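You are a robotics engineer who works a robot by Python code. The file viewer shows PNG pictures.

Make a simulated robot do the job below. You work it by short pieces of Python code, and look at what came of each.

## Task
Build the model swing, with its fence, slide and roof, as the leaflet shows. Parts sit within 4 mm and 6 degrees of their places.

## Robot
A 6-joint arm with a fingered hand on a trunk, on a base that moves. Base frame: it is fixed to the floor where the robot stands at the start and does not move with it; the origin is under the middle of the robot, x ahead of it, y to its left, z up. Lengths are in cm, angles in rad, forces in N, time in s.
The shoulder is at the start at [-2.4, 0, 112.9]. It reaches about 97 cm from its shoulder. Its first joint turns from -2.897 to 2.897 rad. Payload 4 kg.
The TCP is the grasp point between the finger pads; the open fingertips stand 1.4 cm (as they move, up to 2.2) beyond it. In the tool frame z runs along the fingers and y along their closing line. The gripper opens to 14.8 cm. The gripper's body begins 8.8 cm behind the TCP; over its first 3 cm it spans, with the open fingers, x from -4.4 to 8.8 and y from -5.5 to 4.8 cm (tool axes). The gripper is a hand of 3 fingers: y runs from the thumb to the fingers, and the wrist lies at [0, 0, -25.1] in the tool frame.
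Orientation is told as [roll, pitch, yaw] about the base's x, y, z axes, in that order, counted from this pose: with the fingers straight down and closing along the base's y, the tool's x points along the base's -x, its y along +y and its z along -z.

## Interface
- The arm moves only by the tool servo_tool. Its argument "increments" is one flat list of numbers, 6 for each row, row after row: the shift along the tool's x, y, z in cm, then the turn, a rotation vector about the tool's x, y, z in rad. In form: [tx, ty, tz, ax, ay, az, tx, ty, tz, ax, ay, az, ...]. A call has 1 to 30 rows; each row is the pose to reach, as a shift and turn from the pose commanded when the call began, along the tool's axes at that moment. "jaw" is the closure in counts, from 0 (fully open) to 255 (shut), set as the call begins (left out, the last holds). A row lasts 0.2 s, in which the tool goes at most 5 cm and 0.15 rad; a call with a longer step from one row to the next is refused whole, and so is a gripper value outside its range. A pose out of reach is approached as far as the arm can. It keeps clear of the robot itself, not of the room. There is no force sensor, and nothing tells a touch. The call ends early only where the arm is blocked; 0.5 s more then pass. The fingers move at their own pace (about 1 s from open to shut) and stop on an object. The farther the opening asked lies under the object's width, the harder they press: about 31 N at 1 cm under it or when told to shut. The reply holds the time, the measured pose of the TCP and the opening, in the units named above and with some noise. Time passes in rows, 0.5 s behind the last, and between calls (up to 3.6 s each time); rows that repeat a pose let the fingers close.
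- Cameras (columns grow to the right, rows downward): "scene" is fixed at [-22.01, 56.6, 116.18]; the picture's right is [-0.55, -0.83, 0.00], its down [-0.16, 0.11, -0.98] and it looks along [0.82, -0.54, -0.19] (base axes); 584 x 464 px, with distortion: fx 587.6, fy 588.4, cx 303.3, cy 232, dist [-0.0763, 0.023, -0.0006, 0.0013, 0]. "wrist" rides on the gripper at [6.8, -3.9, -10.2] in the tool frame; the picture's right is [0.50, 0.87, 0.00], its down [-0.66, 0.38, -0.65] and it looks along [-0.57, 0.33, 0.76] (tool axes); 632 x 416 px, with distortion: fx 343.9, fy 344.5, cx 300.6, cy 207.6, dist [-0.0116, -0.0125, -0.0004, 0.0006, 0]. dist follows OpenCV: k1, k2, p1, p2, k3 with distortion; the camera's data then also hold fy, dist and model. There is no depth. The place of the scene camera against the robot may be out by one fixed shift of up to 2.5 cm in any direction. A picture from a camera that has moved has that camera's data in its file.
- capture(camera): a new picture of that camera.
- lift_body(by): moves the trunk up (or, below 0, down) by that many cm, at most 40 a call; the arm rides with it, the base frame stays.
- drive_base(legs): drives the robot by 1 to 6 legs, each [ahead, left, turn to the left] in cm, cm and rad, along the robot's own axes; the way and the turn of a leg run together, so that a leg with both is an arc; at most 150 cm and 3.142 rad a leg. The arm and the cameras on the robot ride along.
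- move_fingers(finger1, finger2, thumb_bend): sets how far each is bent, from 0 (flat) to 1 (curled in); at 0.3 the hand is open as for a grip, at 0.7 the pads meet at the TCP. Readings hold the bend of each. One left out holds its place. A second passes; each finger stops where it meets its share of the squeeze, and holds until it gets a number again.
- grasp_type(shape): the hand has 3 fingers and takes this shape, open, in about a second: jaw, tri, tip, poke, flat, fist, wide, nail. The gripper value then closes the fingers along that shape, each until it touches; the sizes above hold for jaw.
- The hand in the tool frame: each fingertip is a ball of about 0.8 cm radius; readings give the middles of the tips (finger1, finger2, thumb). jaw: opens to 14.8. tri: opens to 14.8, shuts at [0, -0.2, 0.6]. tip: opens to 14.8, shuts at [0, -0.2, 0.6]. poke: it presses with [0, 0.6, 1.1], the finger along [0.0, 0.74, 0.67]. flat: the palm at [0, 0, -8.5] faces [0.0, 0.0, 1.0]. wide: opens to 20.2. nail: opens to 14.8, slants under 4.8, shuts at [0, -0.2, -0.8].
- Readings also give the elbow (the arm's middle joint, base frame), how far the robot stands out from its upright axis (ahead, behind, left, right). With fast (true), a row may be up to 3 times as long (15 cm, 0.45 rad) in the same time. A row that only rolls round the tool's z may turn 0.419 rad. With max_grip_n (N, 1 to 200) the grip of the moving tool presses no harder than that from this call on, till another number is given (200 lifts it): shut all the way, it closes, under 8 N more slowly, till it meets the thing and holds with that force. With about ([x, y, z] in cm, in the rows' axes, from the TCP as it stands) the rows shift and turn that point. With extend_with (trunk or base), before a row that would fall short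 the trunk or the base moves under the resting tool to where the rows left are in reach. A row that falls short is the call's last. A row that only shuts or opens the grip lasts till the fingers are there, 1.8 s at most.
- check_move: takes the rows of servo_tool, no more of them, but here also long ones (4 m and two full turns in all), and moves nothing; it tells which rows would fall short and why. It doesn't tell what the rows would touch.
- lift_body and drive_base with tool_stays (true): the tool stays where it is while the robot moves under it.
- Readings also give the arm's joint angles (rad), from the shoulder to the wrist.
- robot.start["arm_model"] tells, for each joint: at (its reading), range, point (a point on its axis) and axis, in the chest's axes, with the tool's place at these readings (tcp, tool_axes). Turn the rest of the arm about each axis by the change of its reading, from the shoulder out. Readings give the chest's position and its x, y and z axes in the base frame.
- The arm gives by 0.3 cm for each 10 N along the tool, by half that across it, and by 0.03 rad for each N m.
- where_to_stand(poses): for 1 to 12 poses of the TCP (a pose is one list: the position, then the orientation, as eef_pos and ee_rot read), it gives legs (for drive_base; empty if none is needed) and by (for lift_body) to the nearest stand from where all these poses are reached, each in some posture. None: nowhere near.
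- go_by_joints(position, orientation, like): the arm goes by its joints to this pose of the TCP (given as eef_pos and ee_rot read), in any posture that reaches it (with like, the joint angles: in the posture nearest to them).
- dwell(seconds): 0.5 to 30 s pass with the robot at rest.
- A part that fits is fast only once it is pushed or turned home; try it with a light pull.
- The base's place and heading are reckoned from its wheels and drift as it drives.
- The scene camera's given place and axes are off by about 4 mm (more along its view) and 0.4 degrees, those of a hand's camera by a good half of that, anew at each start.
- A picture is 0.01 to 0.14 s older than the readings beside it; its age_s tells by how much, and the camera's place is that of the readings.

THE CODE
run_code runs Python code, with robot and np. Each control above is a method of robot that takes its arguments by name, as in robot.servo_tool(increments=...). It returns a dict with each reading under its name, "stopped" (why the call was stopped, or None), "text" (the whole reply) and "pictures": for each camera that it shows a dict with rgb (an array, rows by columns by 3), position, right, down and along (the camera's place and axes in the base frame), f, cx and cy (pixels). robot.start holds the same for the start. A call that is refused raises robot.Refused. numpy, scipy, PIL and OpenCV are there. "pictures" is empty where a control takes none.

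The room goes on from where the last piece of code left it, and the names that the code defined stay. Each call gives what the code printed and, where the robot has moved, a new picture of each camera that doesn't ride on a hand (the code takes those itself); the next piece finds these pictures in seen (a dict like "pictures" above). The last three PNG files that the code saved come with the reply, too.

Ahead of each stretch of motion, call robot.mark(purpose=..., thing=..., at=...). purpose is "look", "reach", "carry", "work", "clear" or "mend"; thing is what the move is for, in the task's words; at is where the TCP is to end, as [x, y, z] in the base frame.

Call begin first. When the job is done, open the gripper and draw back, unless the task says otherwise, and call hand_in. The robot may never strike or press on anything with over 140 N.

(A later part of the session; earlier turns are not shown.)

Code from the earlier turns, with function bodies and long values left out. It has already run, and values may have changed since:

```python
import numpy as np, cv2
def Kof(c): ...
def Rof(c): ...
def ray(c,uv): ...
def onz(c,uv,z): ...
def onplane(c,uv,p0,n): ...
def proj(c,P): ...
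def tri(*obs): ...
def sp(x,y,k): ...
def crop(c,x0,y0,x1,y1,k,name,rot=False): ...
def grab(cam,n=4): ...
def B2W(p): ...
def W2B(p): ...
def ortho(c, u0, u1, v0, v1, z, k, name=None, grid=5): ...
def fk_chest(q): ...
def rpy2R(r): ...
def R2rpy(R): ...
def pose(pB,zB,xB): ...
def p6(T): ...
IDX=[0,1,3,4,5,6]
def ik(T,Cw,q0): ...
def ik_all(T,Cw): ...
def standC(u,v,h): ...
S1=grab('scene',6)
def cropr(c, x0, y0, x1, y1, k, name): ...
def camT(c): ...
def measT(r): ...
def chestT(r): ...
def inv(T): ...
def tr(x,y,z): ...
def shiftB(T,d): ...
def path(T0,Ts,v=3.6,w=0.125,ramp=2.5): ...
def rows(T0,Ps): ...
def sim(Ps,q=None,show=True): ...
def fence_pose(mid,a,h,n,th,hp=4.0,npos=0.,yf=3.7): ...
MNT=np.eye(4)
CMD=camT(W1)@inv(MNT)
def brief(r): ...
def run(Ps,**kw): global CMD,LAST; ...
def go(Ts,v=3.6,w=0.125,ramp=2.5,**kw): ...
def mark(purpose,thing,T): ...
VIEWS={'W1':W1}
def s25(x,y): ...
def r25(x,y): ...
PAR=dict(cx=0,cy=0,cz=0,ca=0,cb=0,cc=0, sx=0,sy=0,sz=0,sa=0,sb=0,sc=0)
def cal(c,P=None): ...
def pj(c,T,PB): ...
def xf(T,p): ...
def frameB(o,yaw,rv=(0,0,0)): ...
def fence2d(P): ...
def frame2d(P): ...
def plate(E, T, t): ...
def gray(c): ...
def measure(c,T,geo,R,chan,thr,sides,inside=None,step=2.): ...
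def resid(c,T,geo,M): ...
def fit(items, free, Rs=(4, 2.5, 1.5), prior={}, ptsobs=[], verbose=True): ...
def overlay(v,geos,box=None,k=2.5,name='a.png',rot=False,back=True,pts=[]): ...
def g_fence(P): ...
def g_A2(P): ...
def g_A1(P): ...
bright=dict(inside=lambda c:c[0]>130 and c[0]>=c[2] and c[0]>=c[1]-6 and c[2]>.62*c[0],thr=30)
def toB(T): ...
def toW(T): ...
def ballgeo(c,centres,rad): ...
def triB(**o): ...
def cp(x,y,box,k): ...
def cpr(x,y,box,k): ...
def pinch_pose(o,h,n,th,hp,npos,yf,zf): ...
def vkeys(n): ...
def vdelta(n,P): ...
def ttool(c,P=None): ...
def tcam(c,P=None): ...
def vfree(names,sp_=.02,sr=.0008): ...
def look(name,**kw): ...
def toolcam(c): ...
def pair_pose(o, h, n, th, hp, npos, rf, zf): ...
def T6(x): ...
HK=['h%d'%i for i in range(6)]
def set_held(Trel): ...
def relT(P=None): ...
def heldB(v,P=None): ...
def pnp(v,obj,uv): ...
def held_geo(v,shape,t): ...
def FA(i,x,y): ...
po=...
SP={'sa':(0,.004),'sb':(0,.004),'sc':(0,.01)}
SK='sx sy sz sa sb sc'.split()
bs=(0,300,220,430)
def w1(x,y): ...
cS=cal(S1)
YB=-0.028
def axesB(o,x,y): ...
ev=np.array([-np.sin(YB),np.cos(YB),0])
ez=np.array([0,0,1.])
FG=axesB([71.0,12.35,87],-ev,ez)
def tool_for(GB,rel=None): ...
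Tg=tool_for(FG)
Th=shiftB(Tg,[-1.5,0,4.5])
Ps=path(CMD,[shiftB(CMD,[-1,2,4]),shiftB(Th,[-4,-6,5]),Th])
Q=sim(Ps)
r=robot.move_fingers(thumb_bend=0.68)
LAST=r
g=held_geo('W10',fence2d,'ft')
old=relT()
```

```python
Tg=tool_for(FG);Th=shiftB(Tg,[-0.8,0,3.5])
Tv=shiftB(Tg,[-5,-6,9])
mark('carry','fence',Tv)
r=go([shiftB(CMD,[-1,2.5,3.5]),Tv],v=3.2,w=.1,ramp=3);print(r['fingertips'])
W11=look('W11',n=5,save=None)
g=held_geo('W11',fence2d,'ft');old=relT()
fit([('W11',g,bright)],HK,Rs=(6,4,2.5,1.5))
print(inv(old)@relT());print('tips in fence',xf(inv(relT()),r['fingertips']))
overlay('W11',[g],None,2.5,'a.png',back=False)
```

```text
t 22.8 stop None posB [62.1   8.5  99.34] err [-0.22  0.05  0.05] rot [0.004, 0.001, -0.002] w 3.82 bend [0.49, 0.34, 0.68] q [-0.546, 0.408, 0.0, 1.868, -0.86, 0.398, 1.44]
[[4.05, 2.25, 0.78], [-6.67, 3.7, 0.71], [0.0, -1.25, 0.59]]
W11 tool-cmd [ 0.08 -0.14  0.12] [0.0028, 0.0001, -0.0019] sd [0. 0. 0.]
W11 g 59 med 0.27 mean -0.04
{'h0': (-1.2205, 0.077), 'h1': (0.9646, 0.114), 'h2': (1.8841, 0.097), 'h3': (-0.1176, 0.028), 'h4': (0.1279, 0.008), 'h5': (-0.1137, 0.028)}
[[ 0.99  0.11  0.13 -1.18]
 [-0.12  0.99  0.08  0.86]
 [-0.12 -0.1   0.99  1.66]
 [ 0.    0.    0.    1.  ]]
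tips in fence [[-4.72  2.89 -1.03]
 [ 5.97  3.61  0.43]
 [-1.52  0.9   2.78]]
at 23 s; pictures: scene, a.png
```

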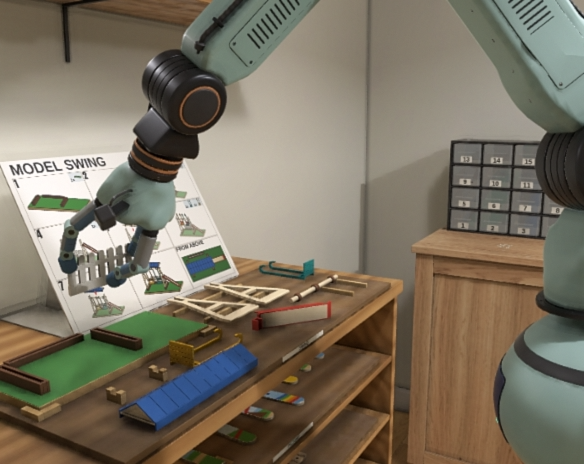

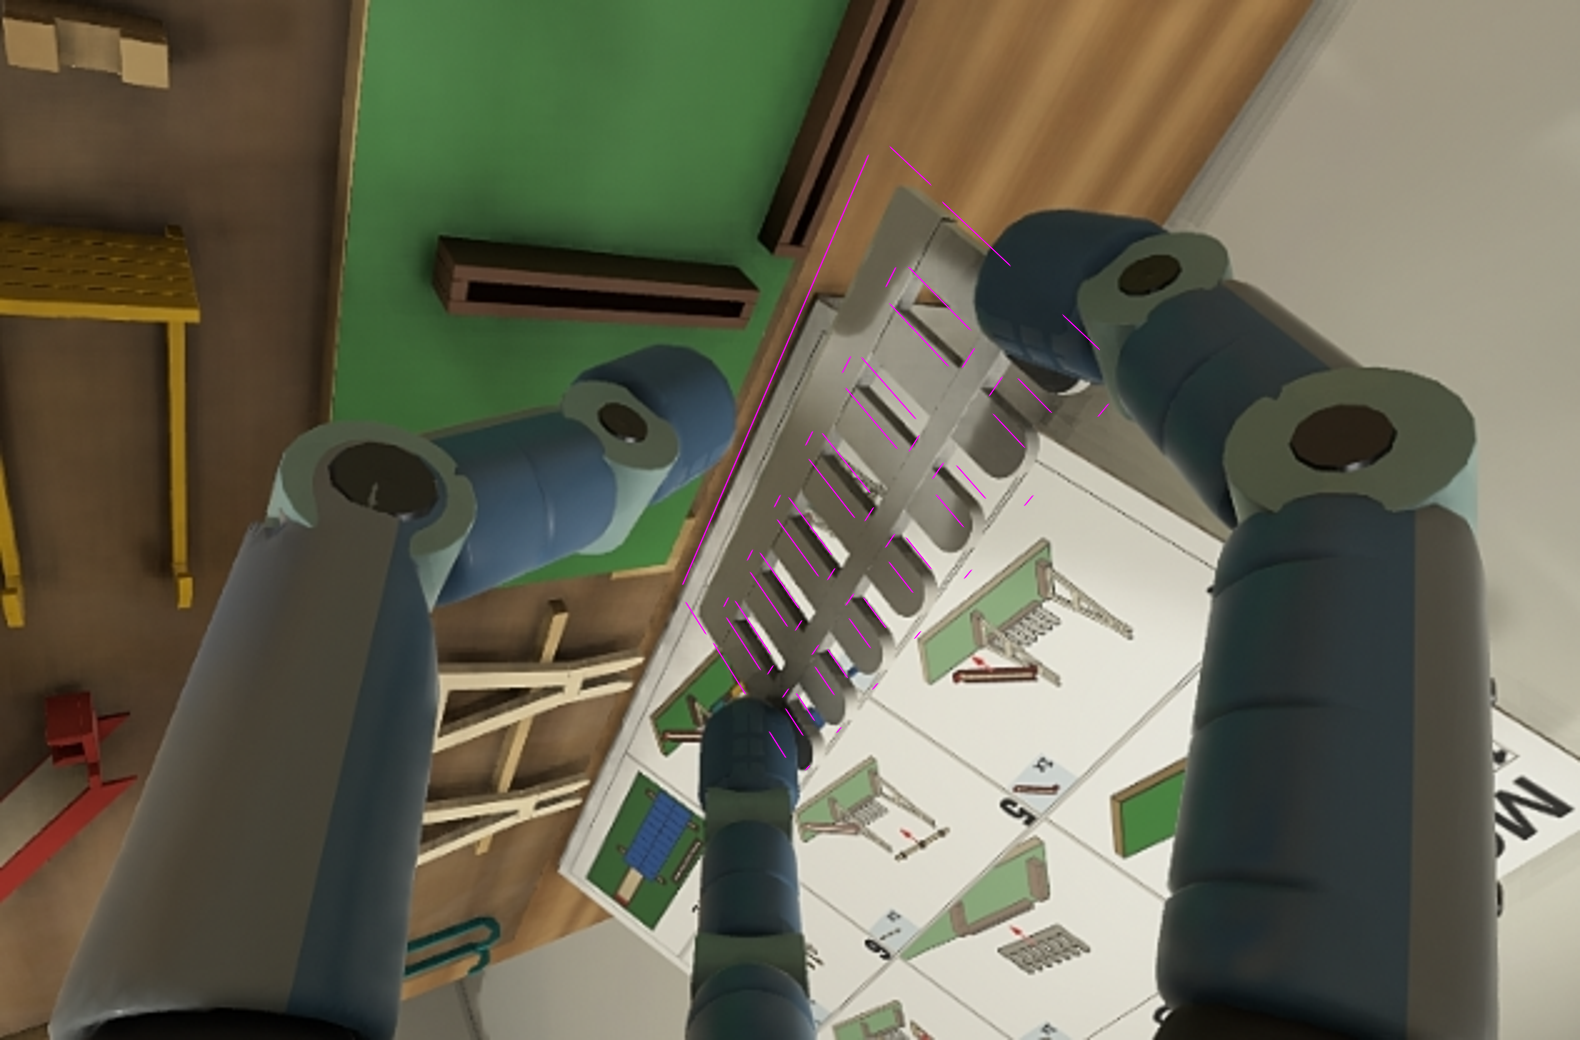

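```python
set_held(old)
Th=shiftB(Tg,[-0.6,0,3.2])
mark('carry','fence',Th)
r=go(Th,v=2.5,ramp=2);print(r['fingertips'])
W12=look('W12',n=6,save=None)
g=held_geo('W12',fence2d,'ft')
overlay('W12',[g],None,2.5,'a.png',back=False)
S12=grab('scene',6);S12['name']='S12';VIEWS['S12']=S12
overlay('S12',[g],(0,240,200,410),7,'b.png',back=False)
```

```text
t 24.4 stop None posB [66.55 14.34 93.36] err [-0.17 -0.11 -0.13] rot [0.005, 0.001, 0.0] w 3.82 bend [0.49, 0.34, 0.68] q [-0.59, 0.653, 0.0, 1.616, -0.867, 0.428, 1.48]
[[4.05, 2.25, 0.78], [-6.67, 3.7, 0.71], [0.0, -1.25, 0.59]]
W12 tool-cmd [-0.04 -0.11  0.06] [0.0039, 0.001, -0.0005] sd [0. 0. 0.]
at 24 s; pictures: scene, a.png, b.png
```

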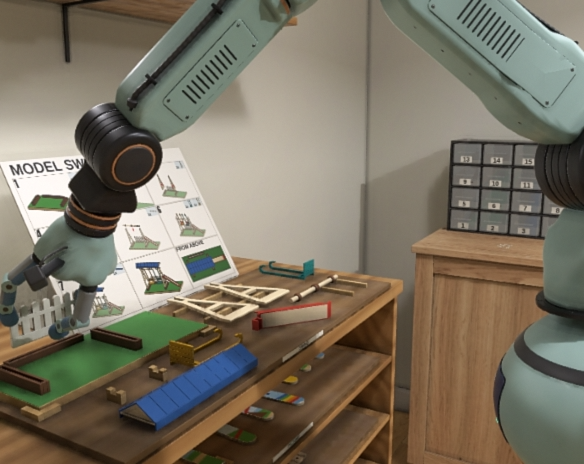

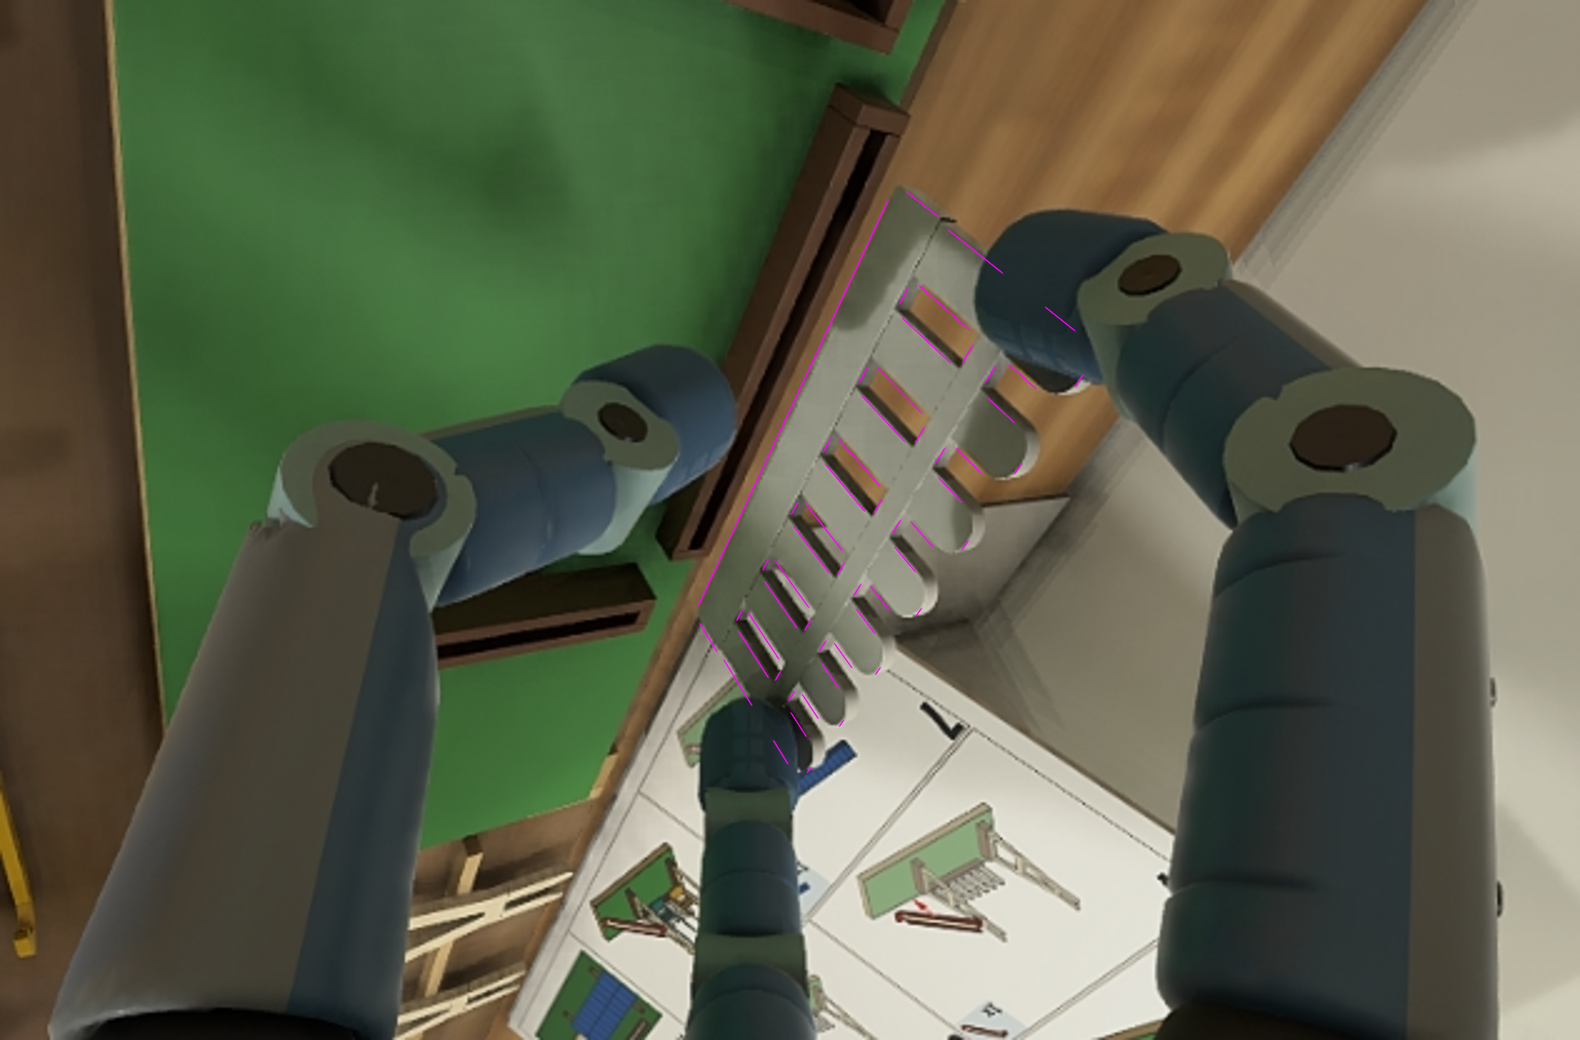

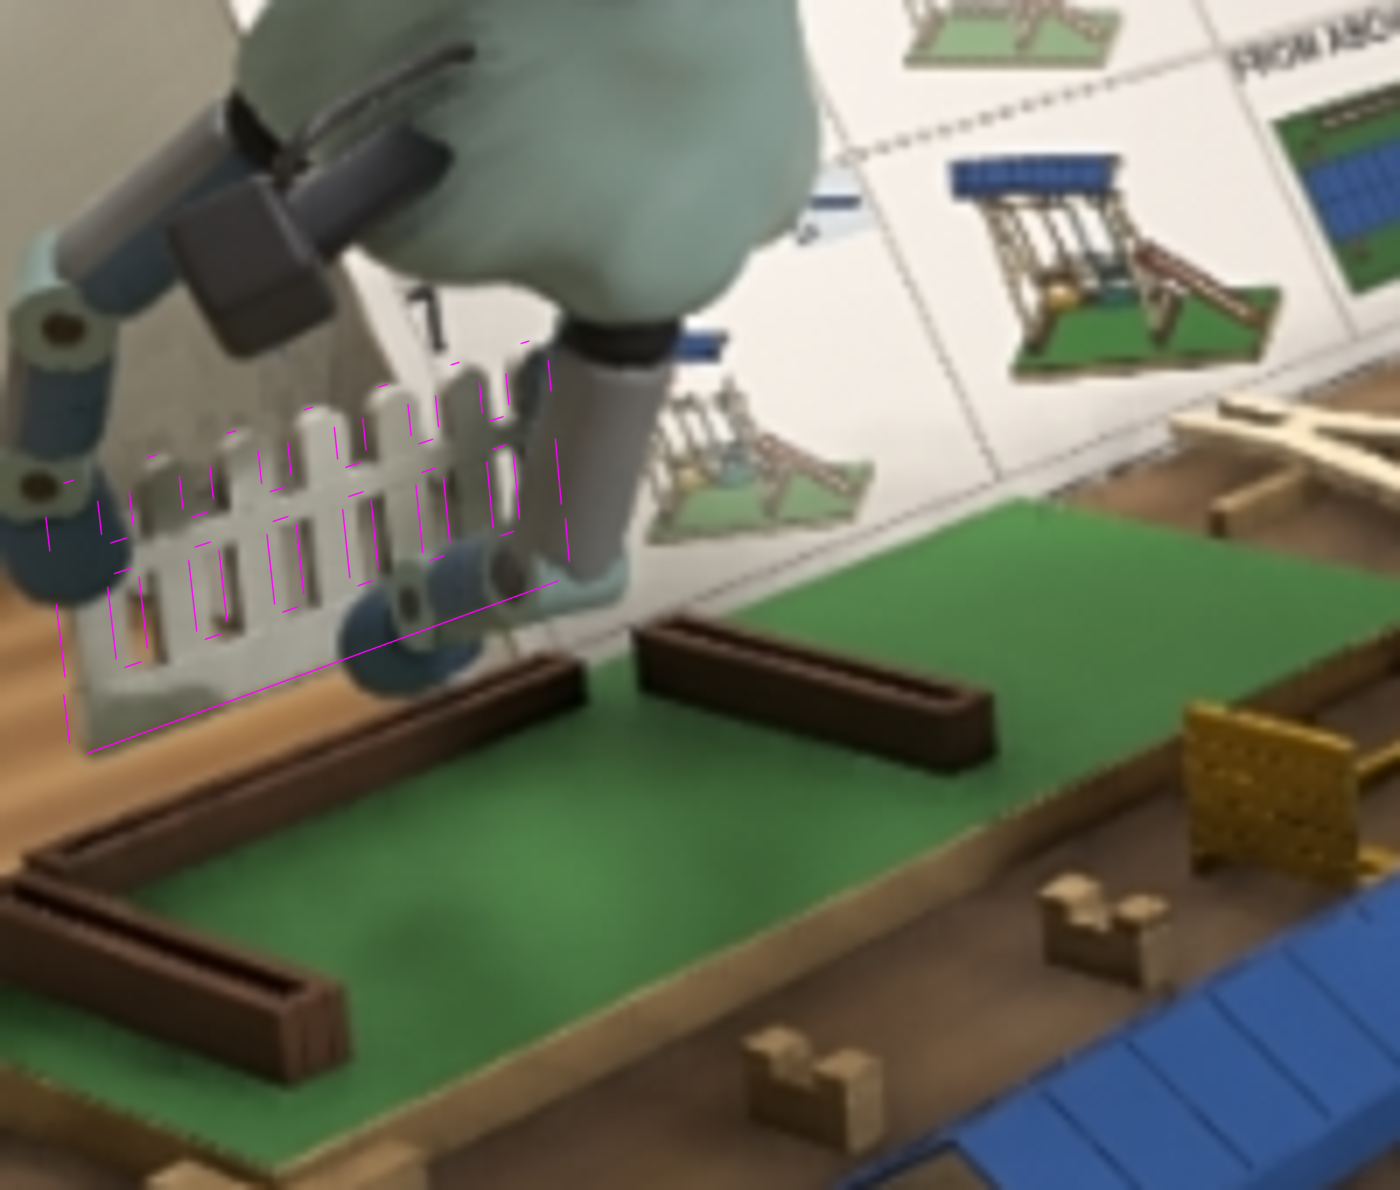

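```python
_measure=measure
def measure(c,T,geo,R,chan,thr,sides,inside=None,step=2.):
    if sides=='top':
        p0,p1,m,tv=geo; return _measure(c,T,(p0,p1,m,tv*1e-4),R,chan,thr,True,inside,step)*np.array([1,0,1,1,1,1,1])
    return _measure(c,T,geo,R,chan,thr,sides,inside,step)
def rect(cx,cy,hx,hy,hole=False,m=.12):
    E=[((cx-hx+m,cy-hy),(cx+hx-m,cy-hy)),((cx+hx,cy-hy+m),(cx+hx,cy+hy-m)),((cx+hx-m,cy+hy),(cx-hx+m,cy+hy)),((cx-hx,cy+hy-m),(cx-hx,cy-hy+m))]
    return [(b,a) for a,b in E] if hole else E
PAR.update(bu=65.7,bv=12.4,by=-.028,bz=87.05,bw=6.5,bvl=9.6,bvr=19.8,sd=7.4,sl=4.05,sw=.28,swall=.33,send=.35,sh=1.5,qu=5.35,qv=0.,ql=5.55,qw=.23,qwall=.3,qend=.3,qh=1.2)
def baseT(P,z=0): return frameB([P['bu'],P['bv'],P['bz']+z],P['by'])
def g_plate(P): return plate(rect(0,(P['bvl']-P['bvr'])/2,P['bw'],(P['bvl']+P['bvr'])/2,m=.5),baseT(P,-.5),1.)
def g_so(P): return plate(sum([rect(0,s*P['sd'],P['sl']+P['send'],P['sw']+P['swall']) for s in(-1,1)],[]),baseT(P,P['sh']/2),P['sh'])
def g_si(P): return plate(sum([rect(0,s*P['sd'],P['sl'],P['sw'],True) for s in(-1,1)],[]),baseT(P,P['sh']/2),P['sh'])
def g_qo(P): return plate(rect(P['qu'],P['qv'],P['qw']+P['qwall'],P['ql']+P['qend']),baseT(P,P['qh']/2),P['qh'])
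def g_qi(P): return plate(rect(P['qu'],P['qv'],P['qw'],P['ql'],True),baseT(P,P['qh']/2),P['qh'])
negG=lambda c:-c['rgb'][...,1].astype(float)
red=lambda c:c['rgb'][...,0].astype(float)
grn=lambda c:c['rgb'][...,1].astype(float)*1.0-c['rgb'][...,0]
isbrown=lambda c:c[0]>=c[1]-3 and c[0]>c[2] and c[0]<135 and c[1]<95
oo=dict(chan=negG,thr=14,sides=True,inside=isbrown);oi=dict(chan=red,thr=12,sides='top',inside=lambda c:c[0]>c[1]+8 and c[0]>c[2] and c[0]<135)
op=dict(chan=grn,thr=12,sides='top',inside=lambda c:c[1]>c[0]+15 and c[1]>c[2]+25,w=.4)
BI=[(v,g_,o_) for v in('W1','W11','W12','S1') for g_,o_ in((g_so,oo),(g_qo,oo),(g_plate,op))]
BI2=[(v,g_,oi) for v in('W1','W11','W12') for g_ in(g_si,g_qi)]
fr,pr=vfree(['W11','W12'])
fit(BI,'bu bv by bz sd qu qv bvl bvr bw'.split()+SK,Rs=(6,4,3),prior={**SP,**{k:(PAR[k],.1) for k in('sx','sy','sz')}},verbose=False)
BK='bu bv by bz sd qu qv bvl bvr bw sl sw swall send sh ql qw qwall qend qh'.split()
gh=held_geo('W12',fence2d,'ft')
fit(BI+BI2+[('S3',g_A1,bright),('S3',g_A2,bright),('W11',g_A1,bright),('W12',g_A1,bright)],BK+SK+fr,Rs=(2.5,2,1.5),prior={**SP,**pr},ptsobs=po[:3])
GB=[g_plate,g_so,g_si,g_qo,g_qi]
overlay('W12',GB,(160,0,420,290),5,'a.png');overlay('W11',GB,(120,0,400,160),5.5,'b.png');overlay('S12',GB+[gh],(0,270,220,420),7,'c.png',back=False)
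```

```text
W1 g_so 51 med 0.22 mean 0.59
W1 g_qo 37 med 0.27 mean -0.31
W1 g_plate 92 med 0.21 mean 0.12
W11 g_so 96 med 0.14 mean -0.10
W11 g_qo 65 med 0.10 mean -0.09
W11 g_plate 70 med 0.28 mean 0.23
W12 g_so 80 med 0.10 mean -0.05
W12 g_qo 80 med 0.09 mean 0.03
W12 g_plate 87 med 0.21 mean -0.00
S1 g_so 95 med 0.51 mean 0.55
S1 g_qo 75 med 0.41 mean 0.40
S1 g_plate 123 med 0.14 mean -0.11
W1 g_si 26 med 0.19 mean -0.21
W1 g_qi 24 med 0.11 mean 0.20
W11 g_si 109 med 0.08 mean 0.05
W11 g_qi 69 med 0.08 mean 0.00
W12 g_si 88 med 0.10 mean -0.07
W12 g_qi 114 med 0.08 mean -0.01
S3 g_A1 64 med 0.10 mean -0.06
S3 g_A2 47 med 0.19 mean 0.08
W11 g_A1 71 med 0.07 mean 0.03
W12 g_A1 48 med 0.08 mean 0.06
{'bu': (65.894, 0.018), 'bv': (12.577, 0.011), 'by': (-0.0241, 0.001), 'bz': (87.1898, 0.011), 'sd': (7.5267, 0.008), 'qu': (4.9274, 0.013), 'qv': (0.1524, 0.022), 'bvl': (9.8896, 0.061), 'bvr': (19.9057, 0.026), 'bw': (6.4503, 0.011), 'sl': (4.0434, 0.016), 'sw': (0.2669, 0.003), 'swall': (0.3828, 0.006), 'send': (0.3908, 0.017), 'sh': (1.3579, 0.011), 'ql': (5.5231, 0.023), 'qw': (0.2183, 0.003), 'qwall': (0.0048, 0.006), 'qend': (0.2784, 0.031), 'qh': (1.3787, 0.01), 'sx': (-0.8889, 0.172), 'sy': (-0.8657, 0.14), 'sz': (2.4739, 0.194), 'sa': (-0.0092, 0.001), 'sb': (-0.0007, 0.002), 'sc': (0.007, 0.001), 'VW11_0': (-0.0516, 0.027), 'VW11_1': (0.0135, 0.024), 'VW11_2': (-0.0275, 0.033), 'VW11_3': (-0.003, 0.001), 'VW11_4': (-0.0049, 0.001), 'VW11_5': (-0.0021, 0.001), 'VW12_0': (0.0029, 0.011), 'VW12_1': (0.052, 0.036), 'VW12_2': (0.0136, 0.022), 'VW12_3': (-0.0034, 0.002), 'VW12_4': (-0.0039, 0.001), 'VW12_5': (-0.0029, 0.001)}
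at 24 s; pictures: a.png, b.png, c.png
```

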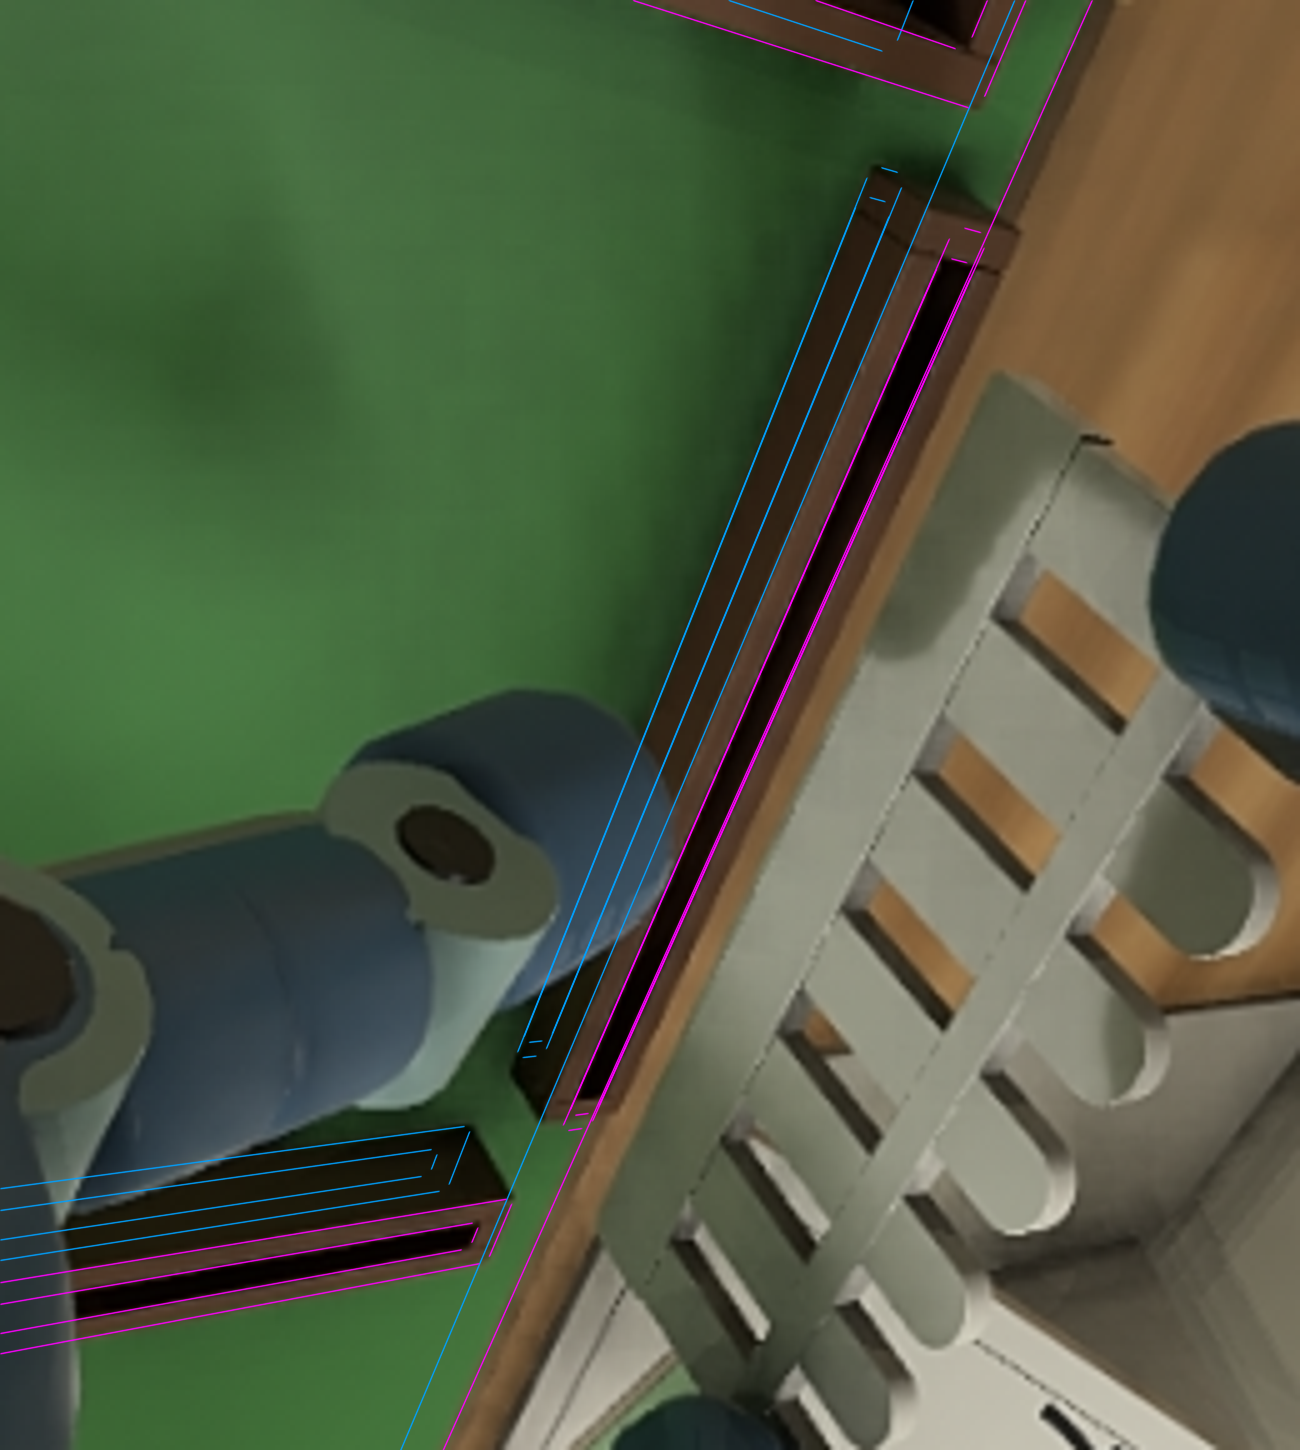

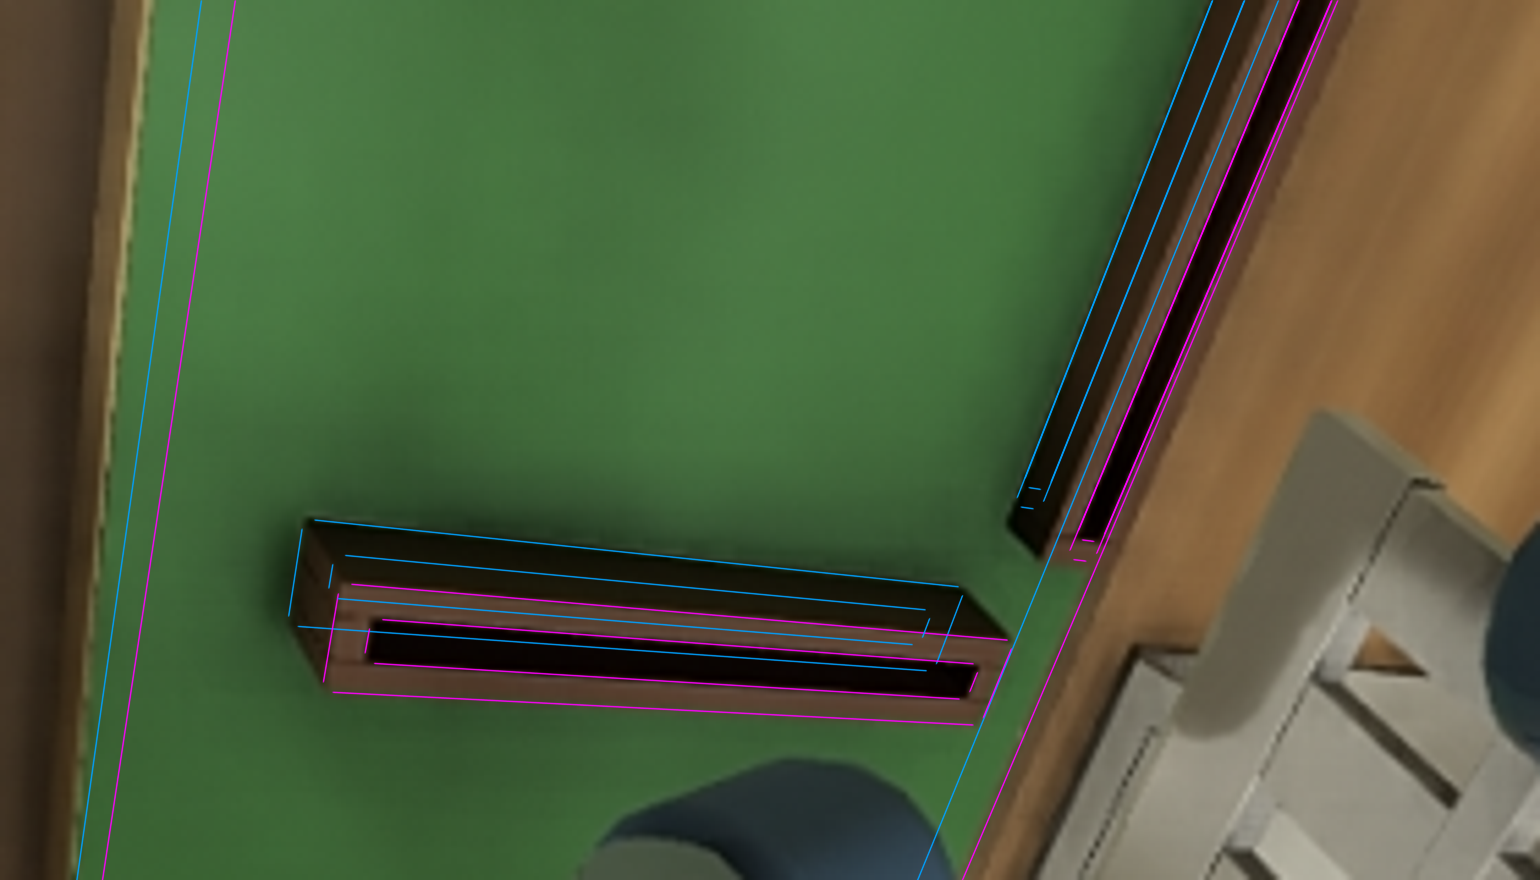

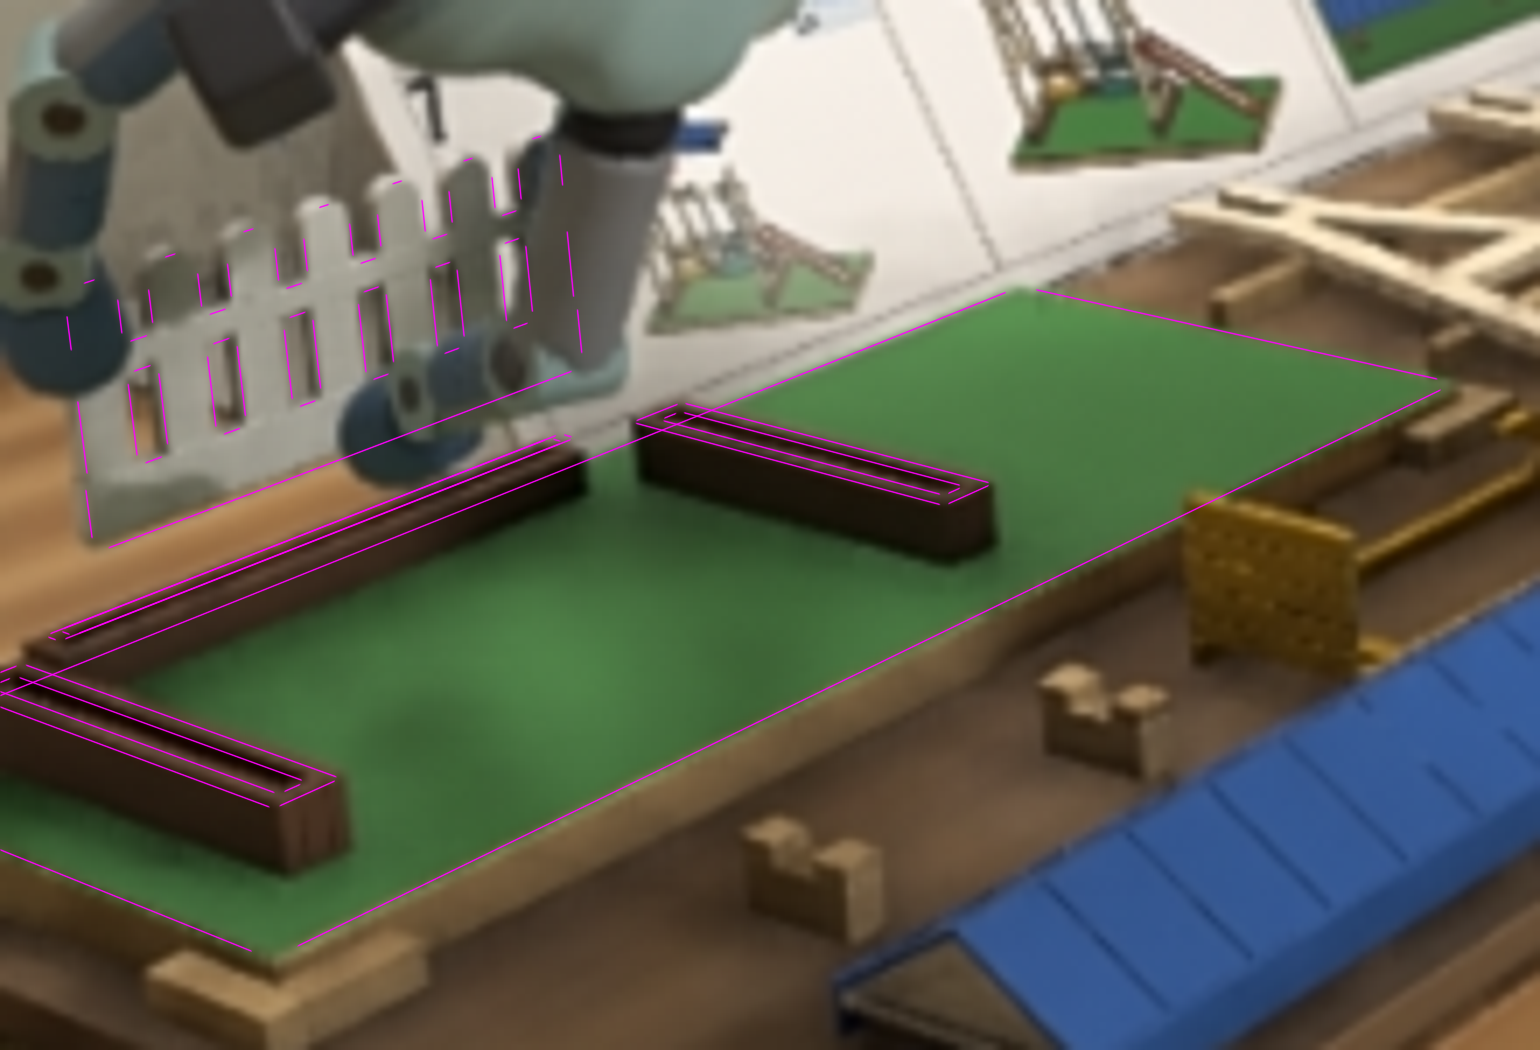

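```python
b12=(160,0,420,290);b11=(120,0,400,160)
def Q_(su,sv,top,outer=True):
    return lambda P: xf(baseT(P),[P['qu']+su*(P['qw']+outer*P['qwall']),P['qv']+sv*(P['ql']+outer*P['qend']),top*P['qh']])
def S_(side,su,sv,top,outer=True):
    return lambda P: xf(baseT(P),[su*(P['sl']+outer*P['send']),side*P['sd']+sv*(P['sw']+outer*P['swall']),top*P['sh']])
def P_(su,sv): return lambda P: xf(baseT(P),[P['bo']+su*P['bw'],P['bvl'] if sv>0 else -P['bvr'],0])
def g_plate(P): return plate(rect(P['bo'],(P['bvl']-P['bvr'])/2,P['bw'],(P['bvl']+P['bvr'])/2,m=.5),baseT(P,-.5),1.)
PAR.update(bo=0.,qwall=.3,qend=.3,qh=1.1,sh=1.5,bz=87.,qu=5.2,sx=0,sy=-1.05,sz=1.5,sa=-.002,sb=0,sc=.005)
for k in vkeys('W11')+vkeys('W12'):PAR[k]=0.
PO=[('W12',Q_(1,1,1),cp(1020,233,b12,5),1),('W12',Q_(-1,1,0),cp(873,165,b12,5),1),('W12',Q_(-1,-1,0),cp(512,1072,b12,5),1),('W12',Q_(-1,-1,1),cp(545,1121,b12,5),1),('W12',Q_(1,-1,1),cp(603,1119,b12,5),1),
('W12',Q_(-1,1,1,0),cp(940,259,b12,5),1),('W12',Q_(1,1,1,0),cp(974,268,b12,5),1),('W12',Q_(-1,-1,1,0),cp(577,1101,b12,5),1),('W12',Q_(1,-1,1,0),cp(599,1101,b12,5),1),
('W12',S_(-1,1,1,1),cp(511,1198,b12,5),1),('W12',S_(-1,1,-1,1),cp(484,1263,b12,5),1),('W12',S_(-1,1,1,0),cp(470,1126,b12,5),1),('W12',S_(1,1,-1,1),cp(978,109,b12,5),1),
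('W11',S_(-1,-1,1,1),cp(340,583,b11,5.5),1),('W11',S_(-1,-1,-1,1),cp(323,690,b11,5.5),1),('W11',S_(-1,1,1,1),cp(1010,640,b11,5.5),1),('W11',S_(-1,1,-1,1),cp(980,725,b11,5.5),1),('W11',S_(-1,-1,1,0),cp(305,517,b11,5.5),1),('W11',S_(-1,1,1,0),cp(963,587,b11,5.5),1),
('W11',Q_(-1,-1,1),cp(1043,561,b11,5.5),1),('W11',Q_(1,-1,1),cp(1097,567,b11,5.5),1),('W11',Q_(-1,-1,0),cp(1007,523,b11,5.5),1),
('W1',P_(-1,-1),w1(655,938),1),('W1',P_(1,-1),w1(1175,513),1),('W1',S_(-1,-1,1,1),w1(187,541),1),('W1',S_(-1,-1,-1,1),w1(226,567),1),('W1',S_(-1,1,-1,0),w1(630,366),1),('W1',Q_(1,-1,1),w1(580,249),1),
('S1',P_(-1,-1),cp(1465,176,bs,7),1),('S1',P_(1,-1),cp(1015,76,bs,7),1),('S1',P_(-1,1),cp(275,750,bs,7),1),('S1',S_(1,-1,1,0),cp(290,666,bs,7),1),('S1',S_(1,-1,-1,0),cp(353,638,bs,7),1),('S1',S_(-1,-1,-1,1),cp(995,275,bs,7),1),('S1',Q_(-1,-1,0),cp(588,283,bs,7),1),('S1',Q_(1,1,1),cp(22,437,bs,7),1),('S1',Q_(1,-1,1),cp(552,229,bs,7),1)]
BK='bu bv by bz sd qu qv bvl bvr bw bo sl sw swall send sh ql qw qwall qend qh'.split()
fr,pr=vfree(['W11','W12'],.04,.0012)
fit([('S3',g_A1,bright),('S3',g_A2,bright),('W11',g_A1,bright),('W12',g_A1,bright)],BK+SK+fr,Rs=(2,),prior={**SP,**pr,'sl':(4.05,.02),'sw':(.27,.02)},ptsobs=PO+po[:3])
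oo['w']=.5
BI=[(v,g_,o_) for v in('W1','W11','W12','S1') for g_,o_ in((g_so,oo),(g_qo,oo),(g_plate,op))]
fit(BI+BI2+[('S3',g_A1,bright),('S3',g_A2,bright),('W11',g_A1,bright),('W12',g_A1,bright)],BK+SK+fr,Rs=(1.5,1.5),prior={**SP,**pr},ptsobs=PO+po[:3])
GB=[g_plate,g_so,g_si,g_qo,g_qi]
overlay('W12',GB,(160,0,420,290),5,'a.png');overlay('W11',GB,(120,0,400,160),5.5,'b.png');overlay('S12',GB+[gh],(0,270,220,420),7,'c.png',back=False)
```

```text
S3 g_A1 65 med 0.12 mean -0.04
S3 g_A2 46 med 0.18 mean 0.01
W11 g_A1 13 med 0.17 mean 0.06
W12 g_A1 17 med 0.20 mean -0.02
{'bu': (65.8843, 0.05), 'bv': (12.5937, 0.029), 'by': (-0.0224, 0.003), 'bz': (87.179, 0.037), 'sd': (7.5229, 0.022), 'qu': (5.2164, 0.037), 'qv': (0.0329, 0.023), 'bvl': (9.994, 0.09), 'bvr': (19.9777, 0.081), 'bw': (6.5324, 0.074), 'bo': (-0.0329, 0.076), 'sl': (4.05, 0.01), 'sw': (0.27, 0.01), 'swall': (0.3687, 0.018), 'send': (0.3487, 0.022), 'sh': (1.3553, 0.034), 'ql': (5.5319, 0.022), 'qw': (0.2068, 0.024), 'qwall': (0.2966, 0.038), 'qend': (0.3958, 0.022), 'qh': (1.0362, 0.032), 'sx': (-0.3257, 0.336), 'sy': (-0.3039, 0.292), 'sz': (1.9558, 0.242), 'sa': (-0.0047, 0.002), 'sb': (0.0061, 0.004), 'sc': (0.0056, 0.002), 'VW11_0': (-0.0953, 0.065), 'VW11_1': (0.085, 0.05), 'VW11_2': (-0.0318, 0.057), 'VW11_3': (-0.0006, 0.001), 'VW11_4': (-0.0014, 0.002), 'VW11_5': (-0.0014, 0.002), 'VW12_0': (0.0028, 0.02), 'VW12_1': (0.0539, 0.052), 'VW12_2': (-0.0116, 0.027), 'VW12_3': (-0.0004, 0.001), 'VW12_4': (-0.0024, 0.001), 'VW12_5': (-0.0048, 0.002)}
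W1 g_so 51 med 0.21 mean 0.60
W1 g_qo 42 med 0.62 mean 0.51
W1 g_plate 92 med 0.17 mean 0.09
W11 g_so 97 med 0.16 mean -0.15
W11 g_qo 69 med 0.15 mean -0.18
W11 g_plate 70 med 0.10 mean 0.11
W12 g_so 80 med 0.09 mean -0.05
W12 g_qo 87 med 0.13 mean -0.11
W12 g_plate 87 med 0.09 mean -0.01
S1 g_so 80 med 0.29 mean 0.42
S1 g_qo 79 med 0.24 mean 0.22
S1 g_plate 123 med 0.05 mean -0.04
W1 g_si 26 med 0.18 mean -0.16
W1 g_qi 29 med 0.08 mean 0.16
W11 g_si 109 med 0.08 mean 0.05
W11 g_qi 70 med 0.05 mean -0.00
W12 g_si 88 med 0.10 mean -0.08
W12 g_qi 116 med 0.07 mean 0.01
S3 g_A1 64 med 0.11 mean -0.05
S3 g_A2 47 med 0.19 mean 0.02
W11 g_A1 71 med 0.07 mean 0.03
W12 g_A1 47 med 0.08 mean 0.04
{'bu': (65.8628, 0.021), 'bv': (12.5788, 0.015), 'by': (-0.0222, 0.001), 'bz': (87.1863, 0.013), 'sd': (7.5212, 0.01), 'qu': (5.3119, 0.02), 'qv': (0.0096, 0.013), 'bvl': (9.9288, 0.052), 'bvr': (19.9153, 0.027), 'bw': (6.4326, 0.014), 'bo': (-0.0191, 0.015), 'sl': (4.0398, 0.016), 'sw': (0.267, 0.003), 'swall': (0.3788, 0.007), 'send': (0.3813, 0.016), 'sh': (1.3697, 0.013), 'ql': (5.546, 0.017), 'qw': (0.2238, 0.003), 'qwall': (0.3815, 0.009), 'qend': (0.3801, 0.02), 'qh': (0.9767, 0.014), 'sx': (-0.5906, 0.209), 'sy': (-0.5831, 0.179), 'sz': (2.2818, 0.198), 'sa': (-0.0075, 0.002), 'sb': (0.0027, 0.002), 'sc': (0.0055, 0.001), 'VW11_0': (-0.049, 0.032), 'VW11_1': (0.0412, 0.036), 'VW11_2': (-0.0757, 0.041), 'VW11_3': (-0.0009, 0.001), 'VW11_4': (-0.0038, 0.001), 'VW11_5': (-0.0028, 0.001), 'VW12_0': (0.0048, 0.02), 'VW12_1': (0.0705, 0.026), 'VW12_2': (0.0157, 0.027), 'VW12_3': (-0.0006, 0.001), 'VW12_4': (-0.0043, 0.001), 'VW12_5': (-0.0041, 0.001)}
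at 24 s; pictures: a.png, b.png, c.png
```

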